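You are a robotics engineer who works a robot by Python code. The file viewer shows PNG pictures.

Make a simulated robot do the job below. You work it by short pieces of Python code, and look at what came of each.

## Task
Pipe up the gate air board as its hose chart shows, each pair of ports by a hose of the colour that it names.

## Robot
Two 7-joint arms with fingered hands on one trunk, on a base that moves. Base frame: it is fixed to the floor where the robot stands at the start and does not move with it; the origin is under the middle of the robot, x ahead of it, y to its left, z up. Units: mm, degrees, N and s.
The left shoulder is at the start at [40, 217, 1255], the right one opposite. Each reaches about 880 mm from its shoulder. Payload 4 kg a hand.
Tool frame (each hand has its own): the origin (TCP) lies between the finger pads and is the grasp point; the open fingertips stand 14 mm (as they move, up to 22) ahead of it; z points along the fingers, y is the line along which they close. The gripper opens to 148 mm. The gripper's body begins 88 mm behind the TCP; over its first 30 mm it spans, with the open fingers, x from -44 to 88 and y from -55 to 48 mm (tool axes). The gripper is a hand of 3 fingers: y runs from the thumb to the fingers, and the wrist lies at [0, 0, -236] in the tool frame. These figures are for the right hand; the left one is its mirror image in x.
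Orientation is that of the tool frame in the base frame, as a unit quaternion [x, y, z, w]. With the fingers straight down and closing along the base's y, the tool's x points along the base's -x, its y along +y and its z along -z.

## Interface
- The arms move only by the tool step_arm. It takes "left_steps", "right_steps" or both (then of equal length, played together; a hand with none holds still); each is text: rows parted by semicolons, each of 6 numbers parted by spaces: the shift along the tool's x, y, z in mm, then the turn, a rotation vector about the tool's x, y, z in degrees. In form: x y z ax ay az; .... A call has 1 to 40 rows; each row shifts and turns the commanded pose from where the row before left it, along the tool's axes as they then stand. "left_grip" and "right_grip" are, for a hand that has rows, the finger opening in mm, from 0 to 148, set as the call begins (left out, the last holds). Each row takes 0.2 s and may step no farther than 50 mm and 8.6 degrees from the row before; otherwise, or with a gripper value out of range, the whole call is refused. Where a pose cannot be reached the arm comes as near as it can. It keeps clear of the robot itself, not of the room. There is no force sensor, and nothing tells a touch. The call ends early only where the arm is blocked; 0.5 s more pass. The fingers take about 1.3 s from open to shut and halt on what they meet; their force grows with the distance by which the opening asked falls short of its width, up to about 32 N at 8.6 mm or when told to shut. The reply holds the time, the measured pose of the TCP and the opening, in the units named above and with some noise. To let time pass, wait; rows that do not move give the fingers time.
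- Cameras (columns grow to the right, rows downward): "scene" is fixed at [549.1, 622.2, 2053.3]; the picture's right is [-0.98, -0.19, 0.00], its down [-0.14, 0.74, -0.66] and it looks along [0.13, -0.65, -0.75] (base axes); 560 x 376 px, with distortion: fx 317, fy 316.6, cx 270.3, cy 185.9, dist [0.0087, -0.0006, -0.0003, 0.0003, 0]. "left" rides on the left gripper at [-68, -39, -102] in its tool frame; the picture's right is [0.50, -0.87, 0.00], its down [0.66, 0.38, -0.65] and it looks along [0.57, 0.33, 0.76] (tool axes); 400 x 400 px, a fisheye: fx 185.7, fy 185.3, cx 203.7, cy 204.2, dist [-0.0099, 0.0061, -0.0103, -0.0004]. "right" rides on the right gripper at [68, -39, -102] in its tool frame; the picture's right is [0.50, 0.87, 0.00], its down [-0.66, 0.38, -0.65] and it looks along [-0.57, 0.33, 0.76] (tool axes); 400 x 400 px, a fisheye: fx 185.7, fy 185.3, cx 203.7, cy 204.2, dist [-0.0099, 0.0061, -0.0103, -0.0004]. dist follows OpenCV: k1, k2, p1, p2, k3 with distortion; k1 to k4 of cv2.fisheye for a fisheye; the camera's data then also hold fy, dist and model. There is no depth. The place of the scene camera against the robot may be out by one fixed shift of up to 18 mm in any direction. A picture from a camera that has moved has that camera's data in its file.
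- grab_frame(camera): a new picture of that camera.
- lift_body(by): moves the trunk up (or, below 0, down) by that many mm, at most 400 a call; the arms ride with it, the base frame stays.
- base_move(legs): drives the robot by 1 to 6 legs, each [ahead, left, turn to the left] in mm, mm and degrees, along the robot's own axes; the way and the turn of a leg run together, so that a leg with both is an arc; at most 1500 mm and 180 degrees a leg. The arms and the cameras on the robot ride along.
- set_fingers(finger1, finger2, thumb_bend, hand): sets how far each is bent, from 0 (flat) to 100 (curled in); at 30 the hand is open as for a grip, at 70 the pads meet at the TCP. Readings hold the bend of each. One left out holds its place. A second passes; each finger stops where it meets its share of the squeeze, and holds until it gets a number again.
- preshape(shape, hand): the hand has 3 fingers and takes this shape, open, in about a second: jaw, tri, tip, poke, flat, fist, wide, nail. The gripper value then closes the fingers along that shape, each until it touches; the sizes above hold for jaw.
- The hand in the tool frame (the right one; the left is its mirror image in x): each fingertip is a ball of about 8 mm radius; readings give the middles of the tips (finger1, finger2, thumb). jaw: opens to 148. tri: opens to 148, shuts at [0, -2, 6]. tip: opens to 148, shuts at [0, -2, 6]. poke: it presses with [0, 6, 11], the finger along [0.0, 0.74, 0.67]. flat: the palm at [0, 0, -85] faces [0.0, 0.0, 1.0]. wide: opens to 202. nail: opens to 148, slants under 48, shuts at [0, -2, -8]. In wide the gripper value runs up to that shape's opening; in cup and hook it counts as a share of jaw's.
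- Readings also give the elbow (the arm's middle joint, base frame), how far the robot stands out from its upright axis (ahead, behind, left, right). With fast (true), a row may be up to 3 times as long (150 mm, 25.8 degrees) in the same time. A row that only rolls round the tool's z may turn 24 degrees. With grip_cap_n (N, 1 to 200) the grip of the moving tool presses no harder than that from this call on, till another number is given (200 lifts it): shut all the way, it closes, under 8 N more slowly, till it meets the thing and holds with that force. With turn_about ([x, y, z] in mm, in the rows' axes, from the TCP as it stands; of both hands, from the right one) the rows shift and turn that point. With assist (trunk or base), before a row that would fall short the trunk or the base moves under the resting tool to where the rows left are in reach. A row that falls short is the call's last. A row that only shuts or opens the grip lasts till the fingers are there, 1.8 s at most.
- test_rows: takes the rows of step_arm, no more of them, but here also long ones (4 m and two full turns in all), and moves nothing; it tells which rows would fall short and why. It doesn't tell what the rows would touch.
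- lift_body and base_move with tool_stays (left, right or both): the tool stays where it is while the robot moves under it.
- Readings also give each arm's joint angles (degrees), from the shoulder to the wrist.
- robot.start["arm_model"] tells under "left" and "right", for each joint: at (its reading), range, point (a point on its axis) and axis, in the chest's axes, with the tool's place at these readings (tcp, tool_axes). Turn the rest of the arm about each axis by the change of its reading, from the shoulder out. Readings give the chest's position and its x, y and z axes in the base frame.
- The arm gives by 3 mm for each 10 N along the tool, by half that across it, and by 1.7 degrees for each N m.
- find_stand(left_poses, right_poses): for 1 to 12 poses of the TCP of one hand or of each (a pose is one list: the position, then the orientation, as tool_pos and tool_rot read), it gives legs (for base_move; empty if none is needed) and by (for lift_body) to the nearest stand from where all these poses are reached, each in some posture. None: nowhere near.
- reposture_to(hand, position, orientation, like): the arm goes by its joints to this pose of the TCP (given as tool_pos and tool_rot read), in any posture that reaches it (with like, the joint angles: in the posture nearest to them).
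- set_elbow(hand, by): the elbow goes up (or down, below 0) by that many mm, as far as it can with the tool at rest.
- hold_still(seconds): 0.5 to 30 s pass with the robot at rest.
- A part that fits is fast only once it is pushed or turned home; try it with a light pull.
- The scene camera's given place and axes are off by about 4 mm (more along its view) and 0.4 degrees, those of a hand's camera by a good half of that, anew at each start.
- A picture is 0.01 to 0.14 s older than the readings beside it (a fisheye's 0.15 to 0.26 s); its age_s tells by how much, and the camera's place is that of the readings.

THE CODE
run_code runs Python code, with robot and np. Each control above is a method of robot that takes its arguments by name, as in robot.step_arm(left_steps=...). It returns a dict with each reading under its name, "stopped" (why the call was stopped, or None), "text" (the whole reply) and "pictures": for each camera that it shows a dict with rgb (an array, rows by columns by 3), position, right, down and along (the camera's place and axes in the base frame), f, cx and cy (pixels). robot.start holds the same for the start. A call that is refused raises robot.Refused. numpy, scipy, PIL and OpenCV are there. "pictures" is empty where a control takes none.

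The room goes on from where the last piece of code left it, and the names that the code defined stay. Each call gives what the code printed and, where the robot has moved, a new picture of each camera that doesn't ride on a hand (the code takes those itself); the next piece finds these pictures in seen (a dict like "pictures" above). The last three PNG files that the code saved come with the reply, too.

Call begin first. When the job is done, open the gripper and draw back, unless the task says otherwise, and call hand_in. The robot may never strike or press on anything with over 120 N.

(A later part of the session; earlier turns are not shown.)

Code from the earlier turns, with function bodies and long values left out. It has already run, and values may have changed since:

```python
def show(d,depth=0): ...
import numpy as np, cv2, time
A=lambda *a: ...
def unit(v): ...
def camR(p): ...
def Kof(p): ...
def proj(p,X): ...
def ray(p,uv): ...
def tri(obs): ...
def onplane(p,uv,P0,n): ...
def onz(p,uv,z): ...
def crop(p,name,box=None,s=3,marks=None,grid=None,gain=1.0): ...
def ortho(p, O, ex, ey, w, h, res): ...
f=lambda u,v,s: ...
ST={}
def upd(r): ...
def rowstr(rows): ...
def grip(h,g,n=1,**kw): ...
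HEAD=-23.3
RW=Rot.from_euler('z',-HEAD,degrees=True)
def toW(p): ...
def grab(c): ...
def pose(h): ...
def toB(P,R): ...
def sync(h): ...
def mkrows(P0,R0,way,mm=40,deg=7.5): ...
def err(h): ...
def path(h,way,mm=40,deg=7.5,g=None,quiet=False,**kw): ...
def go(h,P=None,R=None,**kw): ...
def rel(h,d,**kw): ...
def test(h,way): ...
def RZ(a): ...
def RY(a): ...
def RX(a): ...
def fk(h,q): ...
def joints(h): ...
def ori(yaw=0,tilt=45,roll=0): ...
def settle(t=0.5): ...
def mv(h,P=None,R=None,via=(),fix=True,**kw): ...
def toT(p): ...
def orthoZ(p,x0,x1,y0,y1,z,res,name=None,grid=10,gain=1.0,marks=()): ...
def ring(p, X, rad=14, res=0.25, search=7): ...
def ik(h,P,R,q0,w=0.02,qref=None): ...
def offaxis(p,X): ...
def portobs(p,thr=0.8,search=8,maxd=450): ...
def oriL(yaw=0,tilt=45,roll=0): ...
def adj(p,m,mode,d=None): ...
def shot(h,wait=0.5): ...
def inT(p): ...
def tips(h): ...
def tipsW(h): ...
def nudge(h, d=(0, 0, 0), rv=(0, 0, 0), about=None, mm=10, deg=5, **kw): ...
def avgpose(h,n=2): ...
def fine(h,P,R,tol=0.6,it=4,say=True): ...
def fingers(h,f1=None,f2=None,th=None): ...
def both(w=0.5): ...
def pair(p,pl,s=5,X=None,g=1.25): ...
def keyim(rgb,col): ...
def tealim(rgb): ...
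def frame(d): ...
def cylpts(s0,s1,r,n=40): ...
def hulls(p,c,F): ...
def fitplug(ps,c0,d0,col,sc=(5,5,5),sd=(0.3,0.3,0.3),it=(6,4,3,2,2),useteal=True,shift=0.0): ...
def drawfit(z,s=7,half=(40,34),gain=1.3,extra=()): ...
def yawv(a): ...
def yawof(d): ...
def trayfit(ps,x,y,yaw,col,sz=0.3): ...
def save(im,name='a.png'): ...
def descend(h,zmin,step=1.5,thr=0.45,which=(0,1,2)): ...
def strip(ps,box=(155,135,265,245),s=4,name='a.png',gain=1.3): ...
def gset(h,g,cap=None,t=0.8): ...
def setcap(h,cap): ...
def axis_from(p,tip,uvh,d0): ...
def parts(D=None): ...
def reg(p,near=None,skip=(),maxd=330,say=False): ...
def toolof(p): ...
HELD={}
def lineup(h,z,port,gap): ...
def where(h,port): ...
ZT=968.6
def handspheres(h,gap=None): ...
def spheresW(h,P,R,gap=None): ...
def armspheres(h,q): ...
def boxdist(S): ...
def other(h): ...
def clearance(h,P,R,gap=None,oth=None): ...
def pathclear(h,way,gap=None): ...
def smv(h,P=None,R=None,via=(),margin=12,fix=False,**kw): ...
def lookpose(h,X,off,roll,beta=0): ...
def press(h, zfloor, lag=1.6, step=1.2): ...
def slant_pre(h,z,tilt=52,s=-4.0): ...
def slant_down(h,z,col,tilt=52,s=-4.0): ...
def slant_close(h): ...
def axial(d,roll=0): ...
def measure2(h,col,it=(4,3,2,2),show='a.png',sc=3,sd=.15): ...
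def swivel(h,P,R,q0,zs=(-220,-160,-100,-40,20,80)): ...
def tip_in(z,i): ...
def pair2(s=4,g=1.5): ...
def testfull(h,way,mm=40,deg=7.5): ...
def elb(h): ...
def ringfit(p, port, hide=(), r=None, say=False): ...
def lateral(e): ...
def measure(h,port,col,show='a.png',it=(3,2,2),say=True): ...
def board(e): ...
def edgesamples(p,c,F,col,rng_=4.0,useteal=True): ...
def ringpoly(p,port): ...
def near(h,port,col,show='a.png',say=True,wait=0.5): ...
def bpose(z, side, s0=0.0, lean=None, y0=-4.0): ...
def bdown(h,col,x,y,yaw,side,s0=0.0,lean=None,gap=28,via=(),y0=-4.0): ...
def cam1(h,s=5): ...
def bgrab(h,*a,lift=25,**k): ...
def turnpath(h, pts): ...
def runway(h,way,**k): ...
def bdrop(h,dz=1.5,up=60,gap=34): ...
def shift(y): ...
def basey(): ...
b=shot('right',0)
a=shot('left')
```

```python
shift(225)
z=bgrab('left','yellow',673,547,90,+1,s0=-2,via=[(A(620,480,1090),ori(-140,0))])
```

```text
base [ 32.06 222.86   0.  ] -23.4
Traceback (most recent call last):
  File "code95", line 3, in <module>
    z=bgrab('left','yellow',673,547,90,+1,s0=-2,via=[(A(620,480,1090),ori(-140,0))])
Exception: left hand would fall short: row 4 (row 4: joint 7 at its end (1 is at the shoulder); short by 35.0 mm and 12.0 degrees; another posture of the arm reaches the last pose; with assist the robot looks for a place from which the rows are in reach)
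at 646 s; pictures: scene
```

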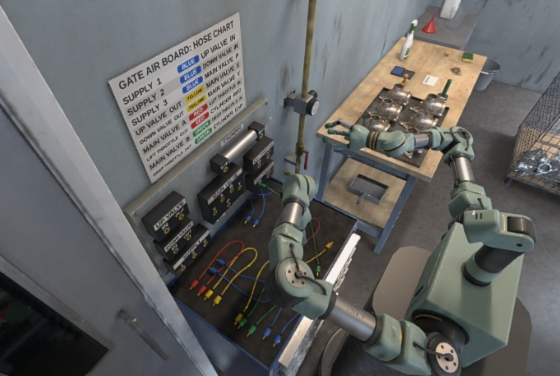

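```python
shift(390)
z=bgrab('left','yellow',673,547,90,+1,s0=-2,via=[(A(620,520,1090),ori(-140,0))])
```

```text
base [ 37.74 391.45   0.  ] -23.1
left at [ 676.09  543.66 1007.8 ] err [-0.91 -1.34  1.8 ] [-0.13  0.22 -0.27] gap 50.1 q [  98.   16. -112.   56. -100.   93. -172.]
plug [671.97 546.08 968.88] yaw 92.1 [(69, 22)] rms 0.32
down [ 1.27 -0.36  0.9 ] [-18.8  11.5   6.2  18.9  11.6   6.3   0.2 -21.9   5.5]
held [ -7.6   7.9   4.    7.    6.7   1.4   0.  -18.3   5.7] 18.1
at 669 s; pictures: scene, a.png
```

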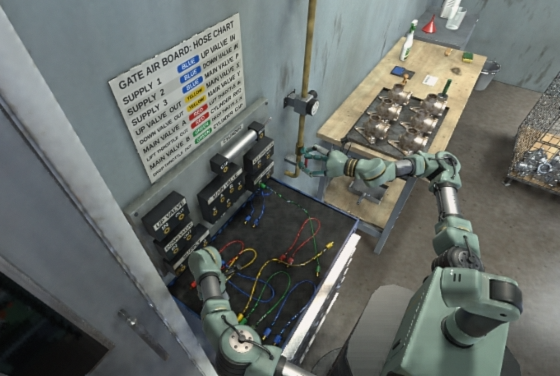

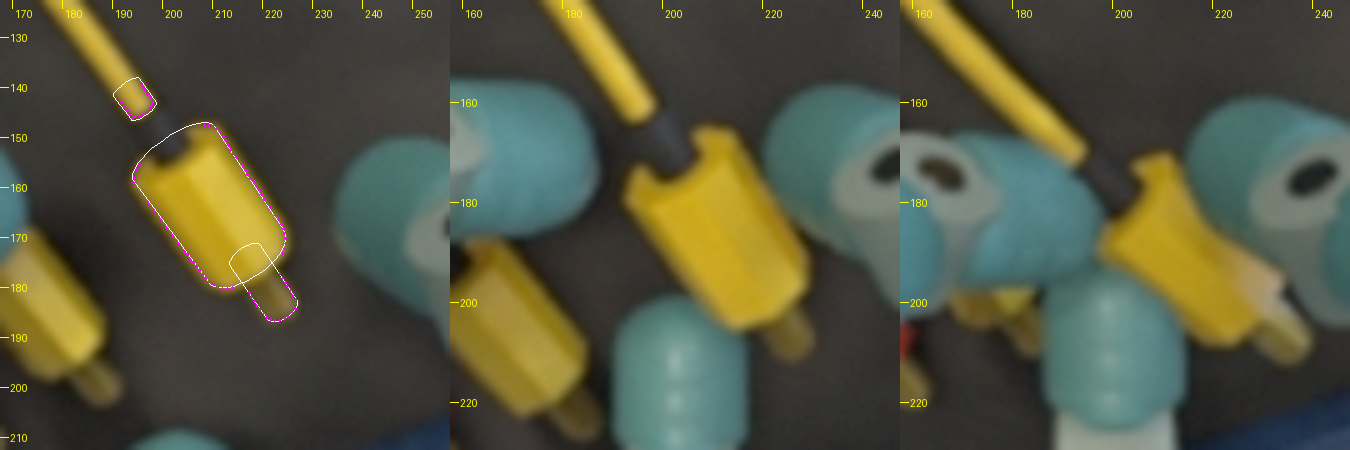

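```python
def shift(y,stay=None,x=35):
    cur=RW.apply([*ST['robot x, y, heading'][:2],0]);hd=ST['robot x, y, heading'][2]-HEAD
    d=RZ(-hd).apply([x-cur[0],y-cur[1],0]);upd(robot.base_move(legs=[[float(d[0]),float(d[1]),0]],**({'tool_stays':stay} if stay else {})));sync('left');sync('right')
    print('base',RW.apply([*ST['robot x, y, heading'][:2],0]),ST['robot x, y, heading'][2])
runway('left',turnpath('left',[(665,535,1085,5),(625,420,1130,70)]),mm=20,deg=6)
shift(215,'left')
runway('left',turnpath('left',[(610,290,1115,60),(622,200,1030,35)]),mm=15,deg=6)
a=shot('left');crop(a,'a.png',s=2,gain=1.2);print(tips('left').ravel())
```

```text
left at [ 623.49  417.79 1131.1 ] err [-1.51 -2.21  1.1 ] [ 0.11 -0.16 -0.18] gap 18.1 q [ 110.    7. -106.   63. -100.  105.  -89.]
base [ 32.77 215.65   0.  ] -23.1
left at [ 621.24  197.76 1027.9 ] err [-0.76 -2.24 -2.1 ] [ 0.06  0.07 -0.06] gap 17.0 q [  99.    2. -106.   60. -104.   97.  -46.]
[ -7.6   7.9   4.    7.    6.7   1.4   0.  -18.3   5.7]
at 682 s; pictures: scene, a.png
```

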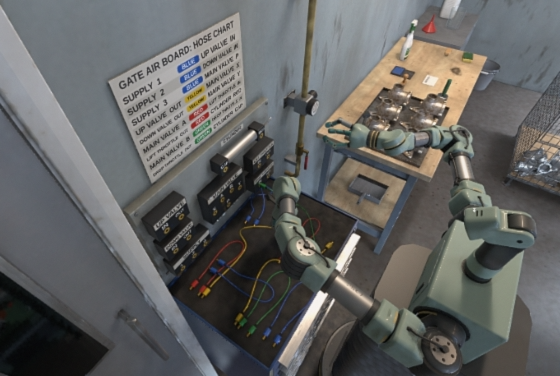

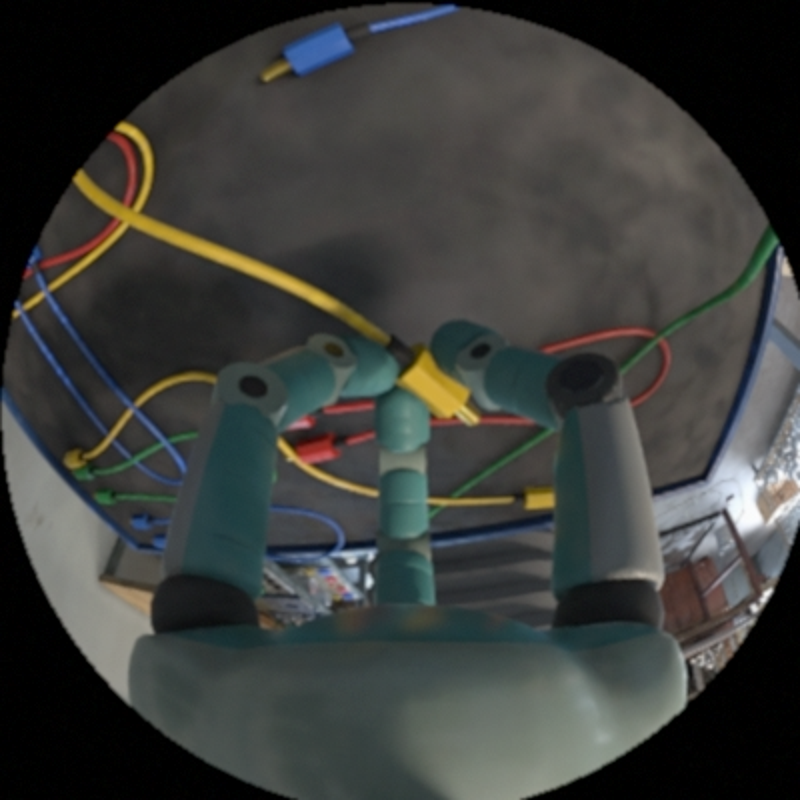

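```python
nudge('left',(0,-12,-25),mm=8);bdrop('left',up=110)
gset('left',148)
smv('left',A(600,380,1130),ori(-10,10))
shift(290)
a=shot('left');orthoZ(a,400,850,150,630,965,0.4,'a.png',grid=20,gain=1.3)
```

```text
left at [ 598.71  380.77 1131.9 ] err [-1.29  0.77  1.9 ] [ 0.1  -0.14  0.3 ] gap 146.0 q [ 110.   33. -100.   92. -113.  100.   17.]
base [ 36.02 285.97   0.  ] -23.5
at 696 s; pictures: scene, a.png
```

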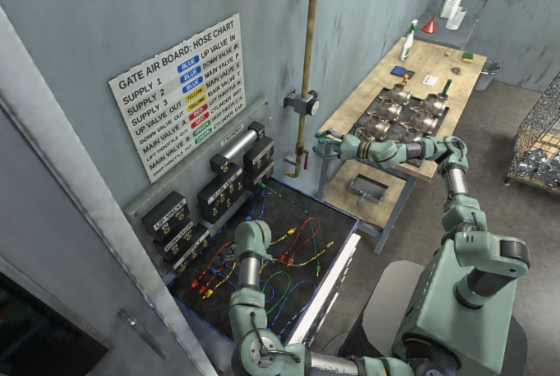

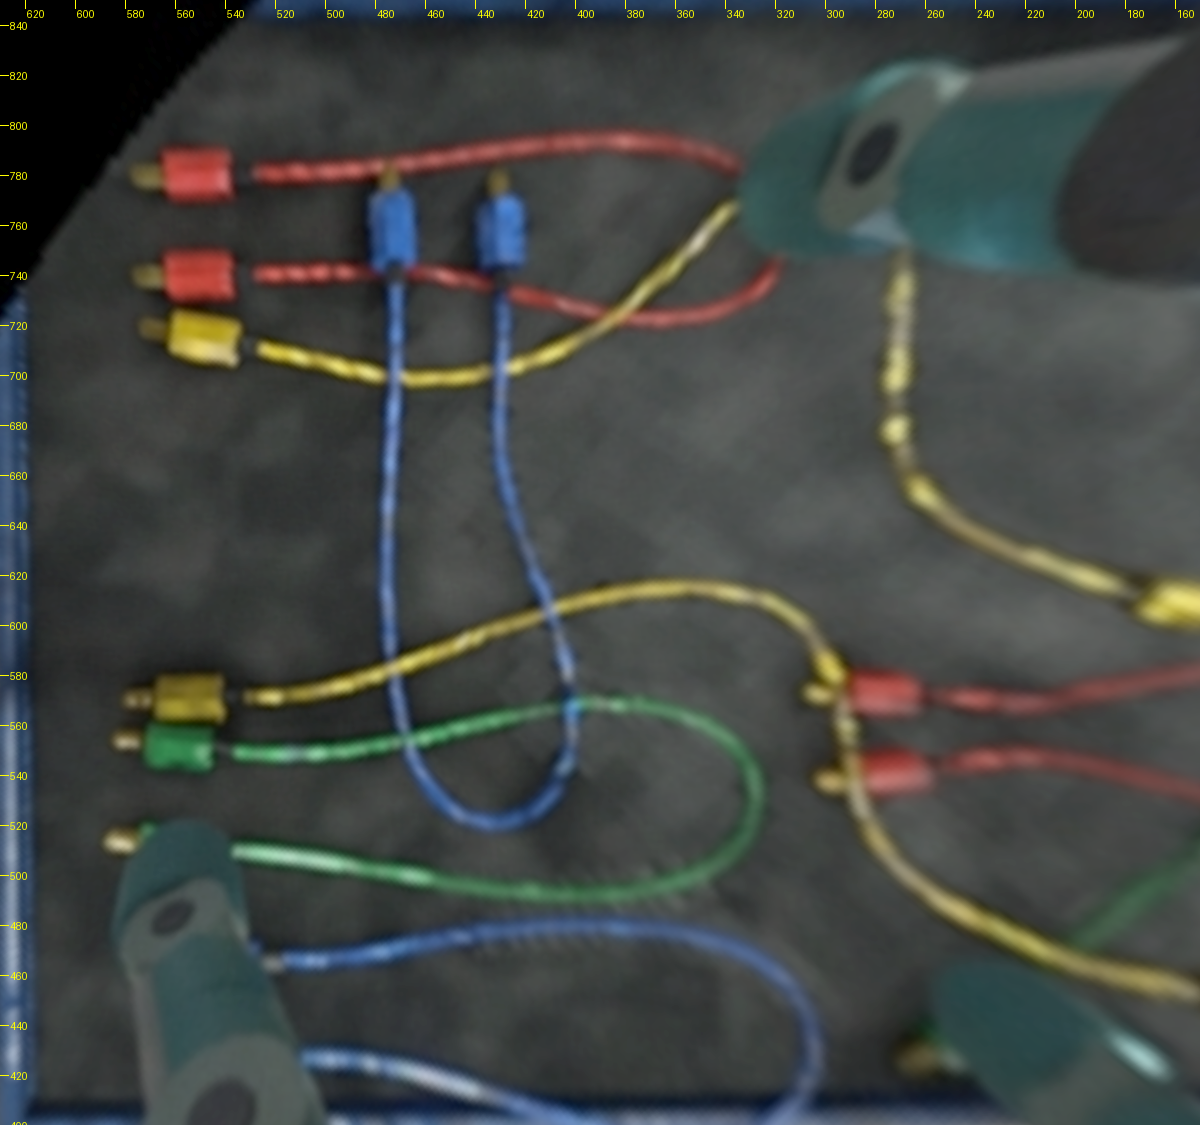

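```python
smv('left',A(730,430,1015),ori(0,35),g=80)
a=shot('left',1);orthoZ(a,660,810,340,520,966,0.16,'a.png',grid=20,gain=1.3)
z=trayfit([a],757,429,0,'blue');save(drawfit(z),'b.png')
```

```text
left at [ 729.04  422.75 1011.7 ] err [-0.96 -7.25 -3.3 ] [ 0.29  0.15 -0.23] gap 83.0
left at [ 729.04  422.75 1011.7 ] err [-0.96 -7.25 -3.3 ] [ 0.29  0.15 -0.23] gap 83.0 q [  91.   26. -100.   84. -142.   75.   46.]
plug [753.23 428.37 968.9 ] yaw 1.1 [(58, 25)] rms 0.42
at 699 s; pictures: scene, a.png, b.png
```

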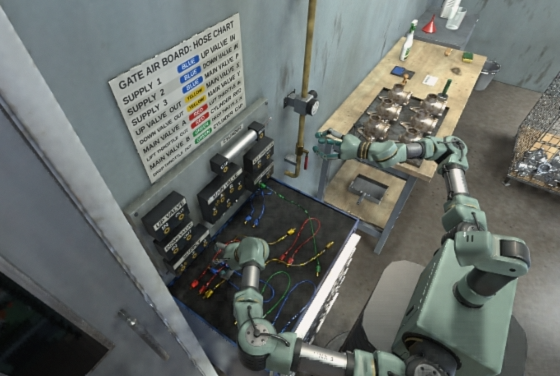

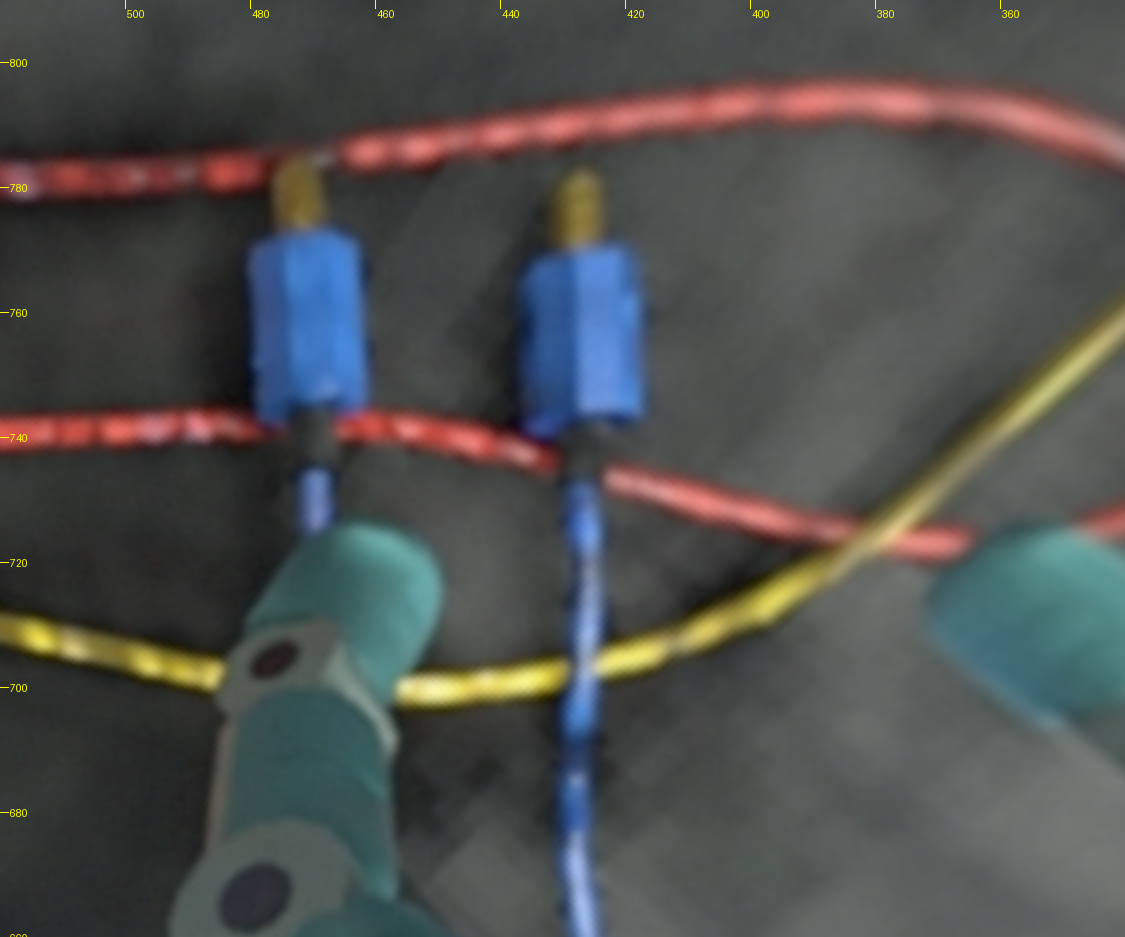

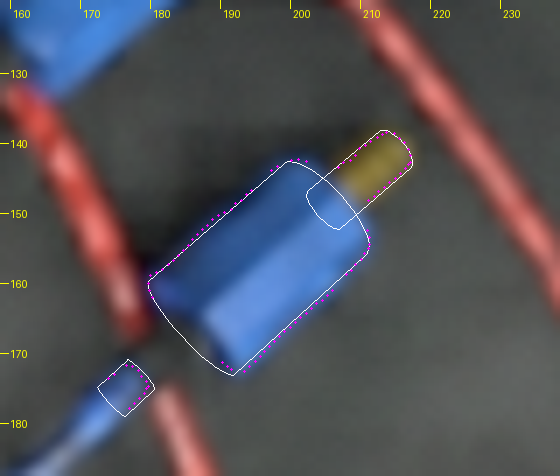

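```python
def pinch(h,col,x,y,yaw,tilt=30,s=0.0,lift=25,via=()):
    z=dict(c=A(x,y,ZT),d=yawv(yaw));P,R=slant_pre(h,z,tilt,s)
    gset(h,44,cap=12,t=0.5)
    smv(h,P+A(0,0,26),R,via=via,margin=3)
    p=shot(h);z=trayfit([p],x,y,yaw,col);I=[drawfit(z,5,half=(45,45))];P,R=slant_pre(h,z,tilt,s)
    if z['rms']>0.9 or z['n'][0][0]<15: save(I[0]);raise Exception('poor fit')
    gset(h,28,t=0.6)
    fine(h,P+A(0,0,17),R,tol=1.5,it=2,say=False);nudge(h,P+A(0,0,7)-avgpose(h,1)[0],mm=5);fine(h,P+A(0,0,7),R,tol=1.0,it=2,say=False)
    gset(h,21,t=1.0)
    nudge(h,P+A(0,0,-1.5)-avgpose(h,2)[0],mm=3);print('down',avgpose(h,2)[0]-P,tips(h).ravel());I.append(cam1(h))
    gset(h,0,cap=6,t=1);print('closed',tips(h).ravel(),ST[h+'_bend'])
    th=ST[h+'_bend'][2]-(2 if tilt<45 else 0)
    upd(robot.set_fingers(hand=h,finger1=80,finger2=80,**({'thumb_bend':float(th)} if tilt<45 else {})));setcap(h,14);upd(robot.set_fingers(hand=h,finger1=80,finger2=80))
    P,R=pose(h);HELD['c']=R.inv().apply(z['c']-P);HELD['d']=R.inv().apply(z['d']);HELD['R']=R;HELD['z']=P[2]
    nudge(h,(0,0,lift),mm=5);I.append(cam1(h));print('held',tips(h).ravel(),HELD['c'],HELD['d']);save(np.hstack(I));return z
z=pinch('left','blue',753.2,428.4,1,tilt=28,s=1)
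```

```text
Traceback (most recent call last):
  File "code100", line 17, in <module>
    z=pinch('left','blue',753.2,428.4,1,tilt=28,s=1)
  File "code100", line 5, in pinch
    smv(h,P+A(0,0,26),R,via=via,margin=3)
    ~~~^^^^^^^^^^^^^^^^^^^^^^^^^^^^^^^^^^
Exception: too close: {'blocksL': -1}
at 701 s; pictures: scene
```

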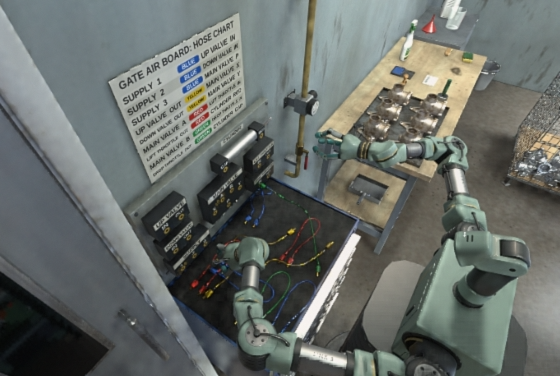

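```python
def pinch(h,col,x,y,yaw,tilt=30,s=0.0,lift=(0,0,25),via=(),pre=(0,0,26),margin=3):
    z=dict(c=A(x,y,ZT),d=yawv(yaw));P,R=slant_pre(h,z,tilt,s)
    gset(h,44,cap=12,t=0.5)
    smv(h,P+A(pre),R,via=via,margin=margin)
    p=shot(h);z=trayfit([p],x,y,yaw,col);I=[drawfit(z,5,half=(45,45))];P,R=slant_pre(h,z,tilt,s)
    if z['rms']>0.9 or z['n'][0][0]<15: save(I[0]);raise Exception('poor fit')
    gset(h,28,t=0.6)
    fine(h,P+A(0,0,17),R,tol=1.5,it=2,say=False);nudge(h,P+A(0,0,7)-avgpose(h,1)[0],mm=5);fine(h,P+A(0,0,7),R,tol=1.0,it=2,say=False)
    gset(h,21,t=1.0)
    nudge(h,P+A(0,0,-1.5)-avgpose(h,2)[0],mm=3);print('down',avgpose(h,2)[0]-P,tips(h).ravel());I.append(cam1(h))
    gset(h,0,cap=6,t=1);print('closed',tips(h).ravel(),ST[h+'_bend'])
    th=ST[h+'_bend'][2]-(2 if tilt<45 else 0)
    upd(robot.set_fingers(hand=h,finger1=80,finger2=80,**({'thumb_bend':float(th)} if tilt<45 else {})));setcap(h,14);upd(robot.set_fingers(hand=h,finger1=80,finger2=80))
    P,R=pose(h);HELD['c']=R.inv().apply(z['c']-P);HELD['d']=R.inv().apply(z['d']);HELD['R']=R;HELD['z']=P[2]
    nudge(h,lift,mm=5);I.append(cam1(h));print('held',tips(h).ravel(),HELD['c'],HELD['d']);save(np.hstack(I));return z
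z=pinch('left','blue',753.2,428.4,1,tilt=33,s=1,pre=(-10,0,24),lift=(-12,0,22))
```

```text
left at [ 748.49  428.4  1002.6 ] err [ 1.27 -0.07 -0.02] [-0.3  -0.23 -0.08] gap 42.6 q [  90.   24.  -99.   76. -138.   74.   42.]
plug [752.53 427.77 968.6 ] yaw 1.1 [(46, 29)] rms 0.50
down [ 2.01 -1.21  1.38] [-16.3   8.8   5.4  15.5   8.8   6.5   0.3 -19.4   6. ]
closed [-14.6   7.    5.4  13.8   6.7   5.7  -0.8 -11.    4.6] [66.0, 66.0, 68.0]
held [-12.7   5.8   6.   13.5   5.1   6.3   0.3 -14.9   4.6] [-1.9   9.96  5.34] [-0.   -0.84  0.54]
at 723 s; pictures: scene, a.png
```

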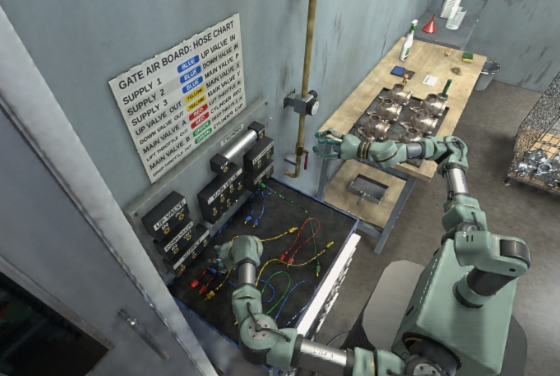

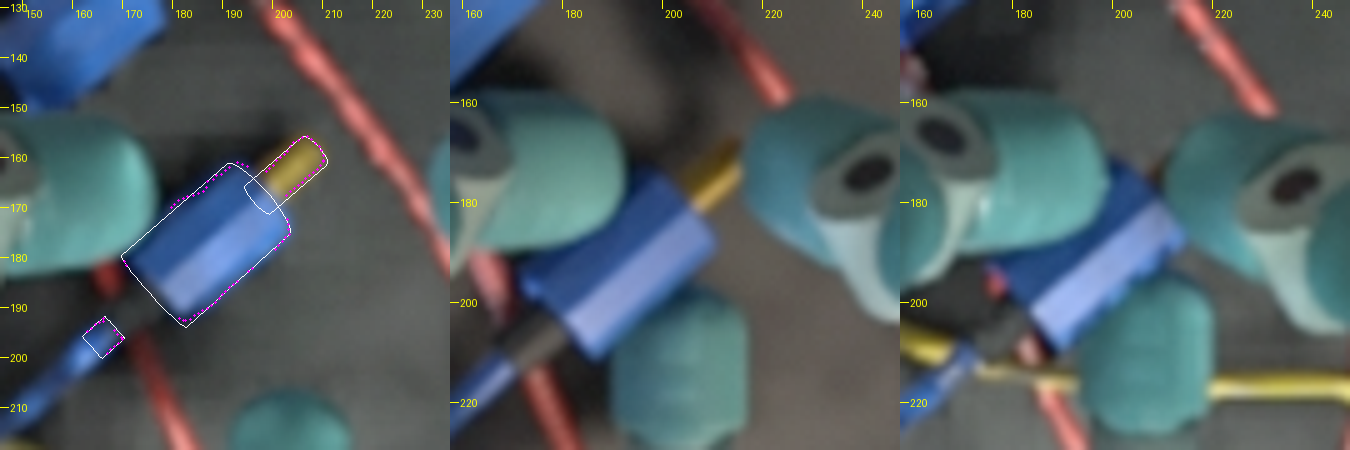

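```python
runway('left',turnpath('left',[(690,400,1060,-15),(600,310,1085,-55),(520,235,1030,-88)]),mm=15,deg=5,margin=5)
a=shot('left');crop(a,'a.png',s=3,gain=1.2);print(tips('left').ravel())
```

```text
left at [ 518.3   236.06 1029.9 ] err [-1.7   1.06 -0.1 ] [-0.23 -0.26 -0.06] gap 8.7 q [  90.   25.  -94.  103. -102.   62.  -28.]
[-12.7   5.8   6.   13.5   5.1   6.3   0.3 -14.9   4.6]
at 729 s; pictures: scene, a.png
```

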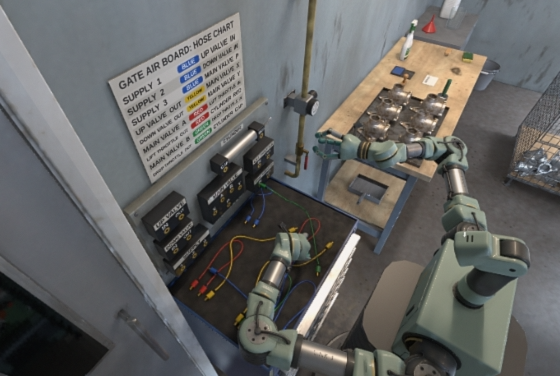

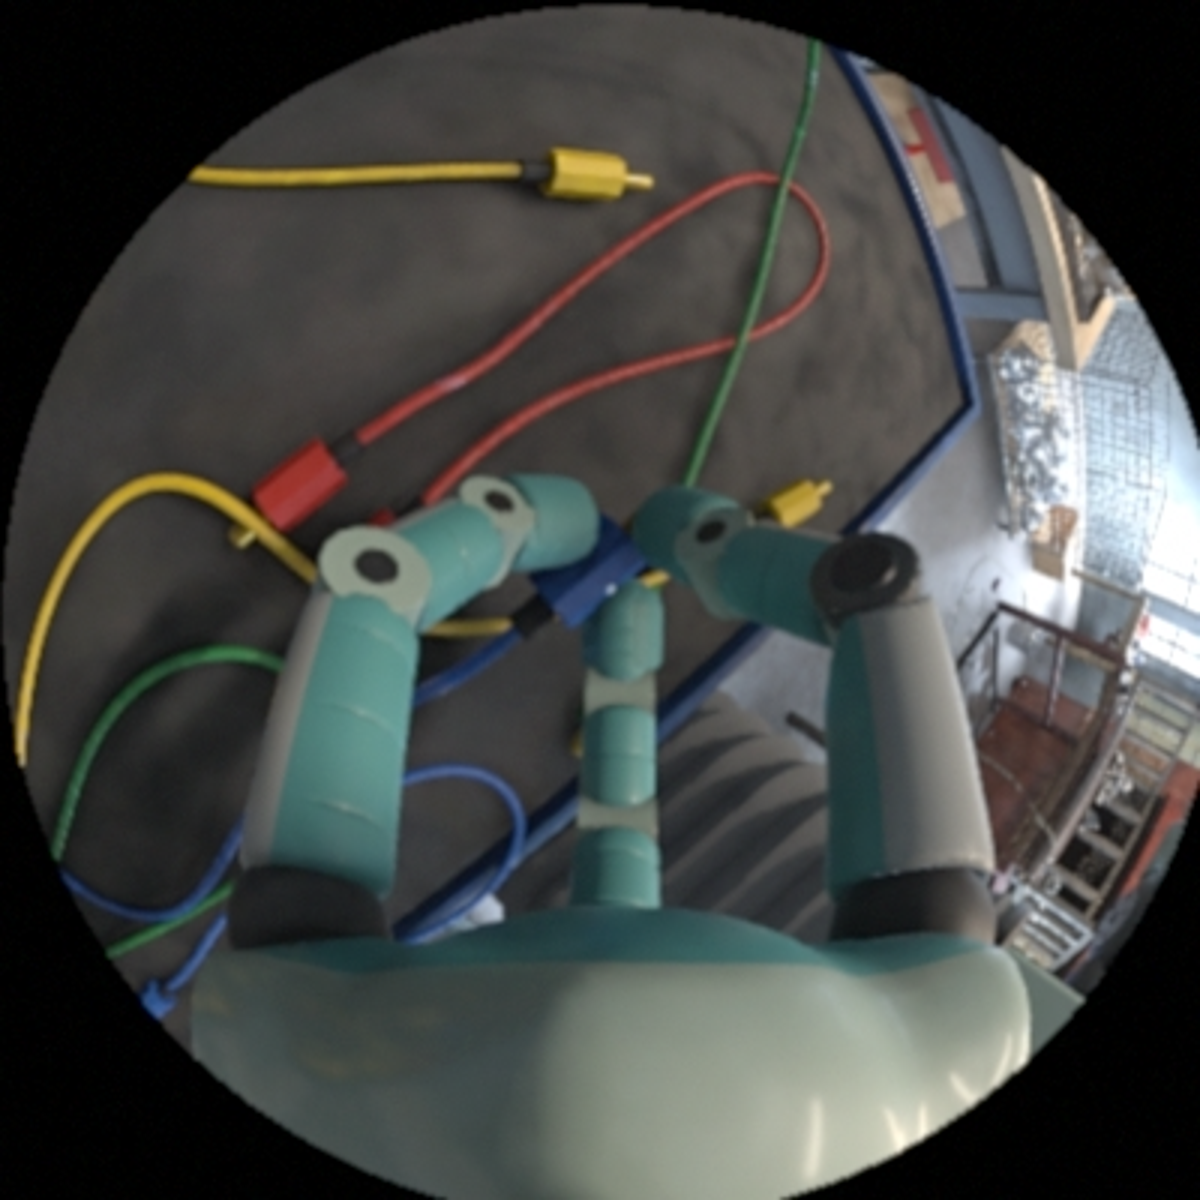

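```python
nudge('left',(-4,-20,-25),mm=8);bdrop('left',dz=4,up=100,gap=30)
gset('left',148)
smv('left',A(570,500,1070),ori(10,10),via=[(A(560,400,1120),ori(-30,15))])
a=shot('left');orthoZ(a,400,760,300,630,966,0.3,'a.png',grid=20,gain=1.3)
```

```text
left at [ 566.91  501.65 1070.1 ] err [-3.09  1.65  0.1 ] [-0.38 -0.16  0.3 ] gap 146.0 q [ 107.   41. -105.  104. -117.   95.   44.]
at 742 s; pictures: scene, a.png
```

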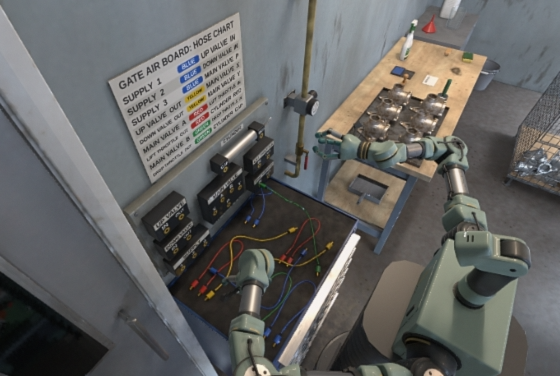

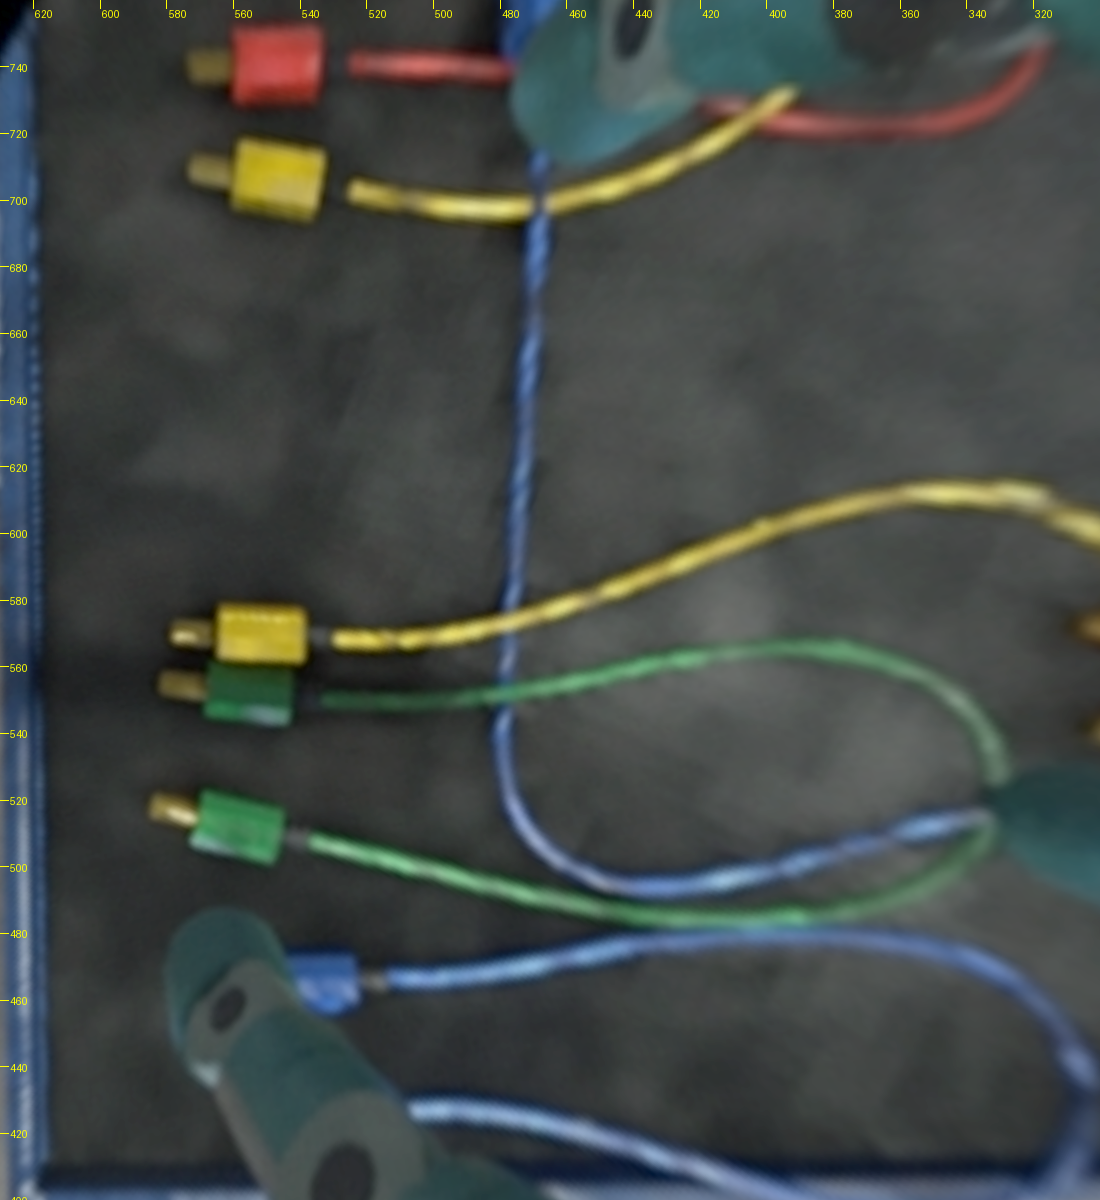

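```python
import time
import inspect
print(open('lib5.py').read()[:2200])
ps=grab('scene'); pl=shot('left'); 
crop(ps,'a.png',None,s=2)
crop(pl,'b.png',None,s=2,gain=1.3)
orthoZ(ps,380,850,-60,640,964,0.6,'c.png',50,1.2)
print(pose('left')[0],pose('right')[0])
```

```text
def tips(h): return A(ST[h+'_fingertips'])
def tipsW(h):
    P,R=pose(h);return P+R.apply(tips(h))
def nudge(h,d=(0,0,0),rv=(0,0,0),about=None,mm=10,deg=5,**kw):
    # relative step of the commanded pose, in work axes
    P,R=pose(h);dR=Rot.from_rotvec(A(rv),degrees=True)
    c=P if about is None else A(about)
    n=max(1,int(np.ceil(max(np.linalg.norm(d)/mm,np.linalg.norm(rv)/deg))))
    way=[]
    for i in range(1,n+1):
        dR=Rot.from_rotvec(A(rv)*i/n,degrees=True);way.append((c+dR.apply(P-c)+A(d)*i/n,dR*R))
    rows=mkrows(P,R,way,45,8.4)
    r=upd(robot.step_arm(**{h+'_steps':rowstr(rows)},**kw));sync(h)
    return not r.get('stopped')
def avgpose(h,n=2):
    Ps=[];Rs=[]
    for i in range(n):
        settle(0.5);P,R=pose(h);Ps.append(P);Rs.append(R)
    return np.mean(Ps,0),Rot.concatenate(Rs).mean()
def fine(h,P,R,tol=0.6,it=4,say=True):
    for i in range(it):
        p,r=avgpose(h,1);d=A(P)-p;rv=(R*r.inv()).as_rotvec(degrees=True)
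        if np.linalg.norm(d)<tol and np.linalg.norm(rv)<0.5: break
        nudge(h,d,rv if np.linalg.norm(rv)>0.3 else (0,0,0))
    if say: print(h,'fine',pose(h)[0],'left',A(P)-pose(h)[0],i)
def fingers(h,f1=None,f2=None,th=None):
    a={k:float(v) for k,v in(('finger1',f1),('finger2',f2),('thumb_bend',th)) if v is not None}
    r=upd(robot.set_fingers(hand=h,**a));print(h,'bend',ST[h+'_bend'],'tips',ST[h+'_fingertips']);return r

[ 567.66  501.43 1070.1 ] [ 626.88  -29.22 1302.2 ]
at 743 s; pictures: scene, a.png, b.png, c.png
```

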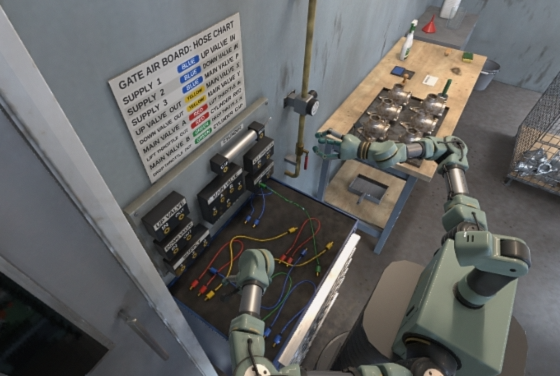

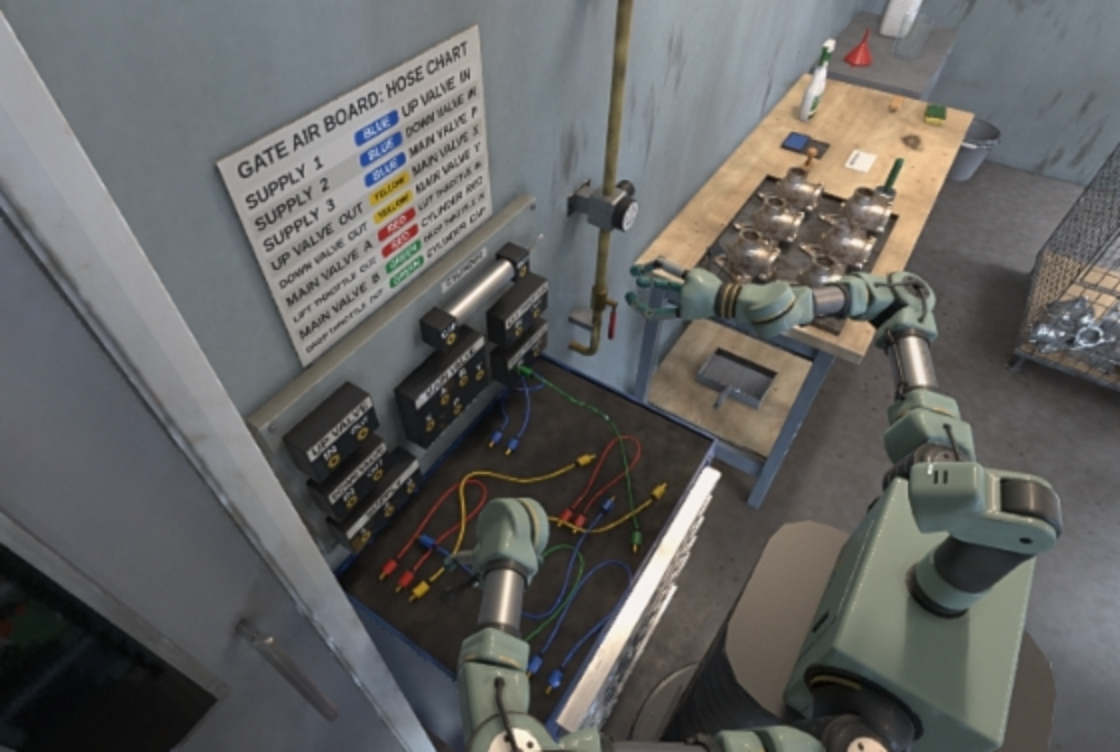

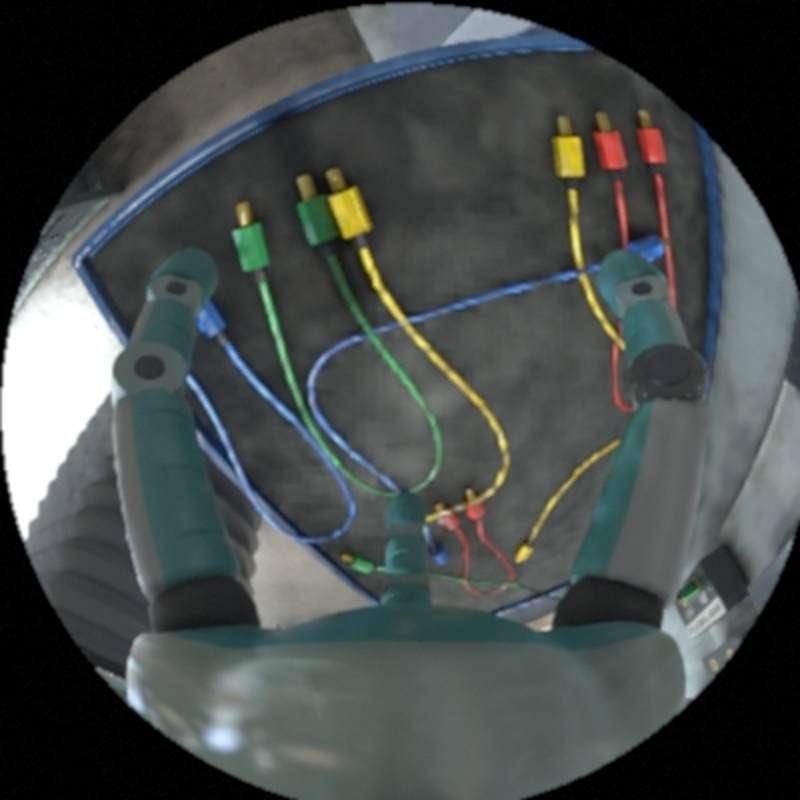

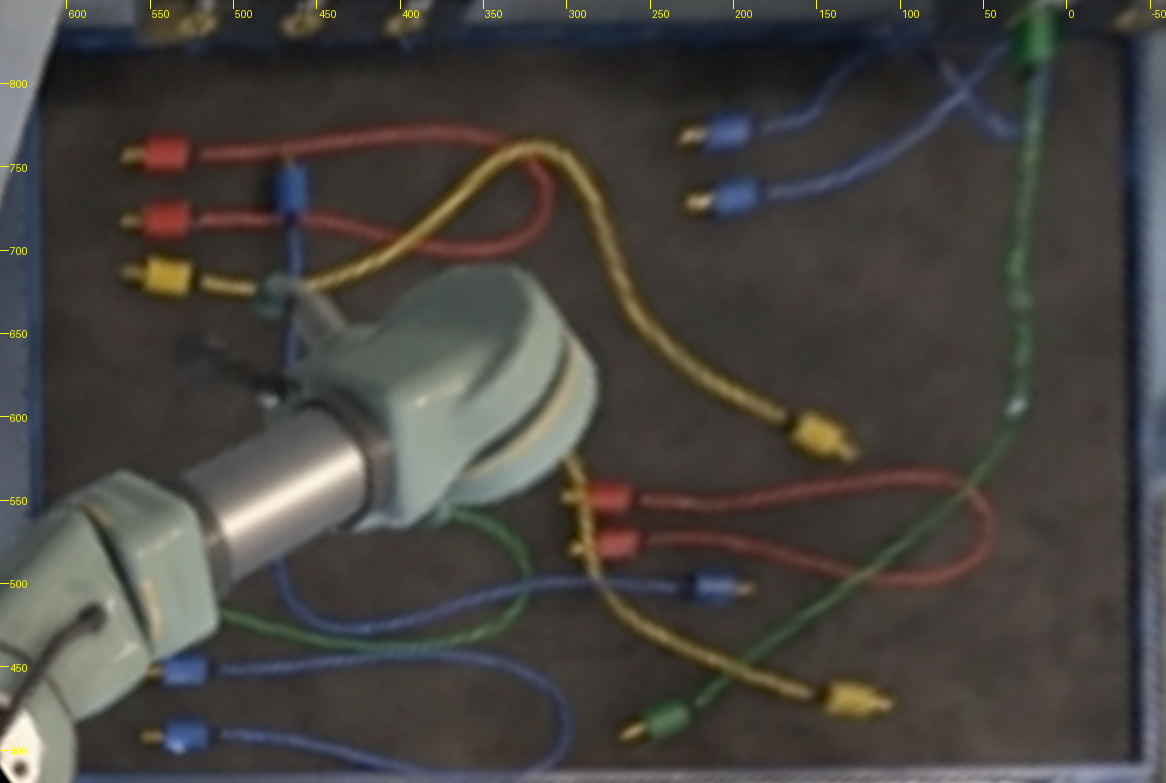

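```python
p=shot('left')
zy=trayfit([p],570,553,90,'yellow'); zg=trayfit([p],552,557,90,'green')
r=upd(robot.preshape(shape='poke',hand='left'));print(tips('left'),ST['left_bend'])
R=ori(-90,0)
sync('left');mv('left',A(561,522,1010),R,fix=False)
p=shot('left');print(tipsW('left'))
I1=orthoZ(p,480,660,440,620,968,0.3,None,20,1.3)
save(np.hstack([np.array(I1),np.array(crop(p,None,(100,80,300,280),s=3,gain=1.3))]))
```

```text
plug [570.4  552.88 968.6 ] yaw 88.3 [(51, 26)] rms 0.25
plug [552.85 556.69 968.62] yaw 83.1 [(38, 26)] rms 0.29
[[-14.9   9.6 -31.5]
 [ 14.6   8.1 -28.5]
 [  0.7   1.    7.4]] [78.0, 77.0, 92.0]
left at [ 561.45  521.4  1010.2 ] err [ 0.45 -0.6   0.2 ] [0.07 0.25 0.12] gap 0.1 q [ 106.   39. -117.   96. -104.   87.  -63.]
[[ 577.81  531.22 1042.84]
 [ 545.31  531.49 1042.78]
 [ 561.09  521.2  1004.5 ]]
at 749 s; pictures: scene, a.png
```

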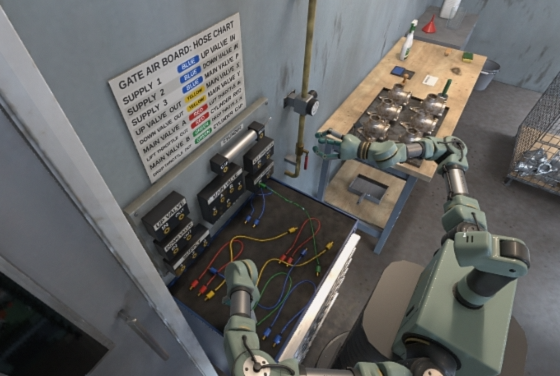

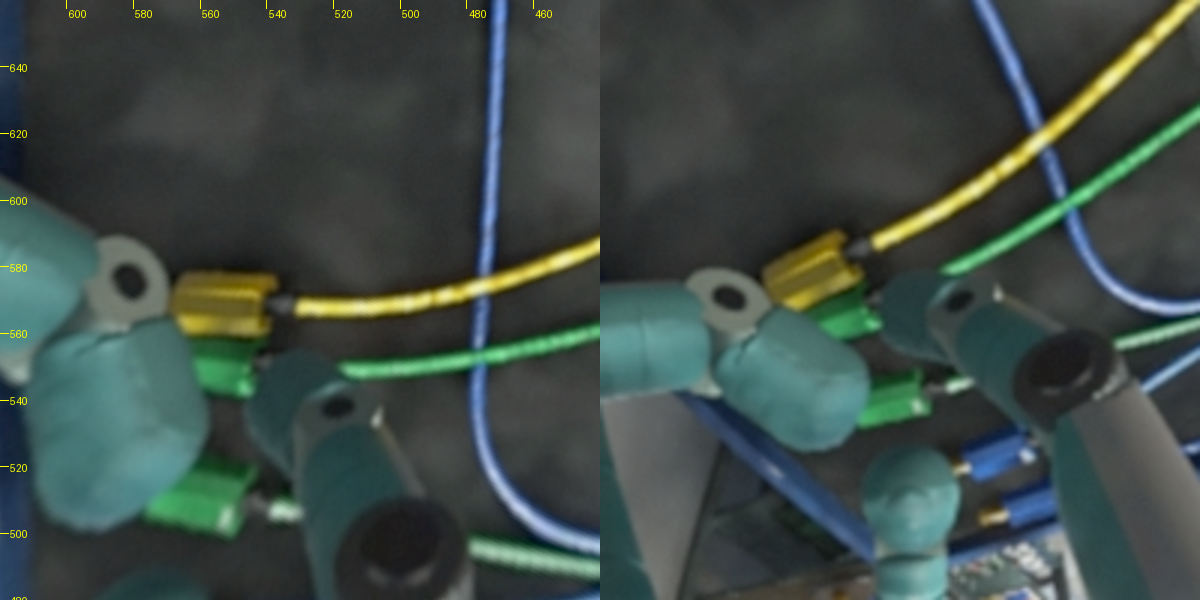

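```python
h='left'
t=tipsW(h)[2];nudge(h,A(558,525,985)-t,mm=8)
t=tipsW(h)[2];print(t);nudge(h,A(558,525,971)-t,mm=3);print(tipsW(h)[2])
I=[cam1(h)]
nudge(h,(25,0,0),mm=5);I.append(cam1(h));print(tipsW(h)[2])
nudge(h,(25,0,0),mm=5);I.append(cam1(h));print(tipsW(h)[2])
nudge(h,(-4,0,45),mm=10)
p=shot('left')
I1=orthoZ(p,480,680,420,620,968,0.4,None,20,1.3)
save(np.hstack(I));save(I1,'b.png')
```

```text
[558.31 526.64 983.3 ]
[557.44 523.88 971.7 ]
[582.54 524.99 971.1 ]
[607.12 524.04 972.4 ]
at 757 s; pictures: scene, a.png, b.png
```

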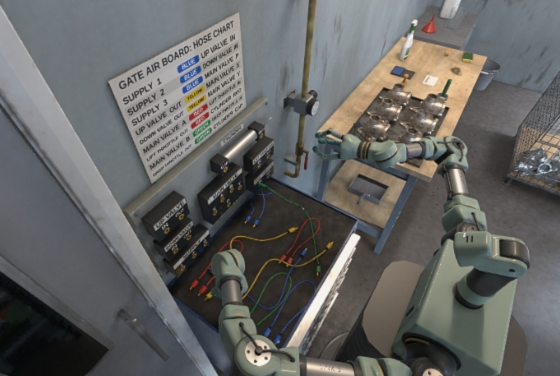

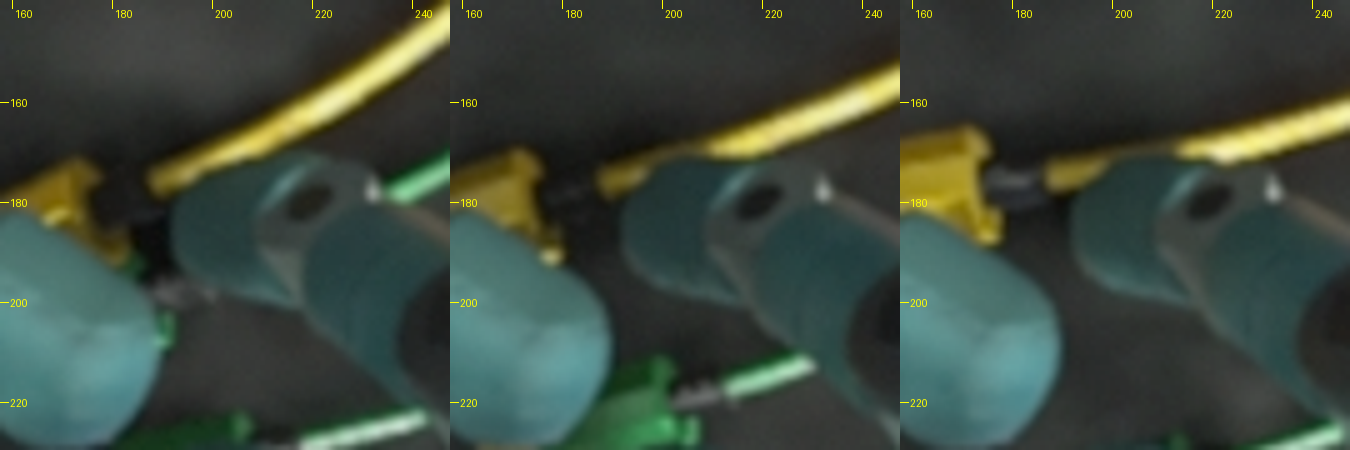

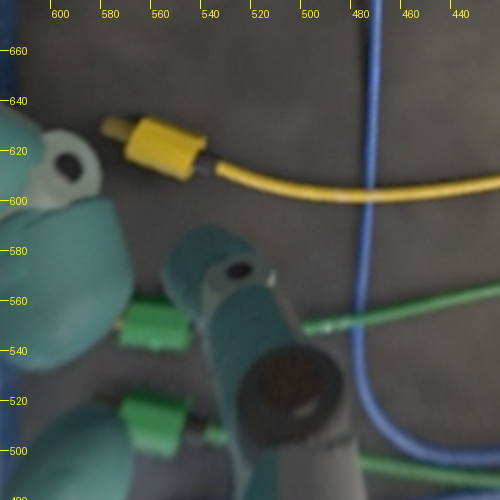

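```python
h='left'
upd(robot.preshape(shape='jaw',hand=h));gset(h,50,cap=12,t=0.5)
z=bgrab(h,'yellow',620,553,70,-1,s0=0.0,via=[(A(610,540,1030),ori(-50,0))],lift=40)
print(joints(h))
```

```text
left at [ 614.13  556.07 1007.2 ] err [-2.11  1.7   1.2 ] [ 0.01 -0.32 -0.44] gap 49.2 q [ 102.   37. -114.   80. -104.   90.   -8.]
plug [620.45 551.61 965.27] yaw 70.5 [(68, 30)] rms 0.69
down [0.54 1.02 1.15] [-18.8  11.    6.2  20.3  10.8   6.   -1.1 -22.8   6.2]
held [ -9.    7.8   2.8  10.9   8.6   3.3   0.  -17.6   5.4] 19.5
[ 102.3   36.3 -113.3   78.4 -103.8   91.3   -8. ]
at 782 s; pictures: scene, a.png
```

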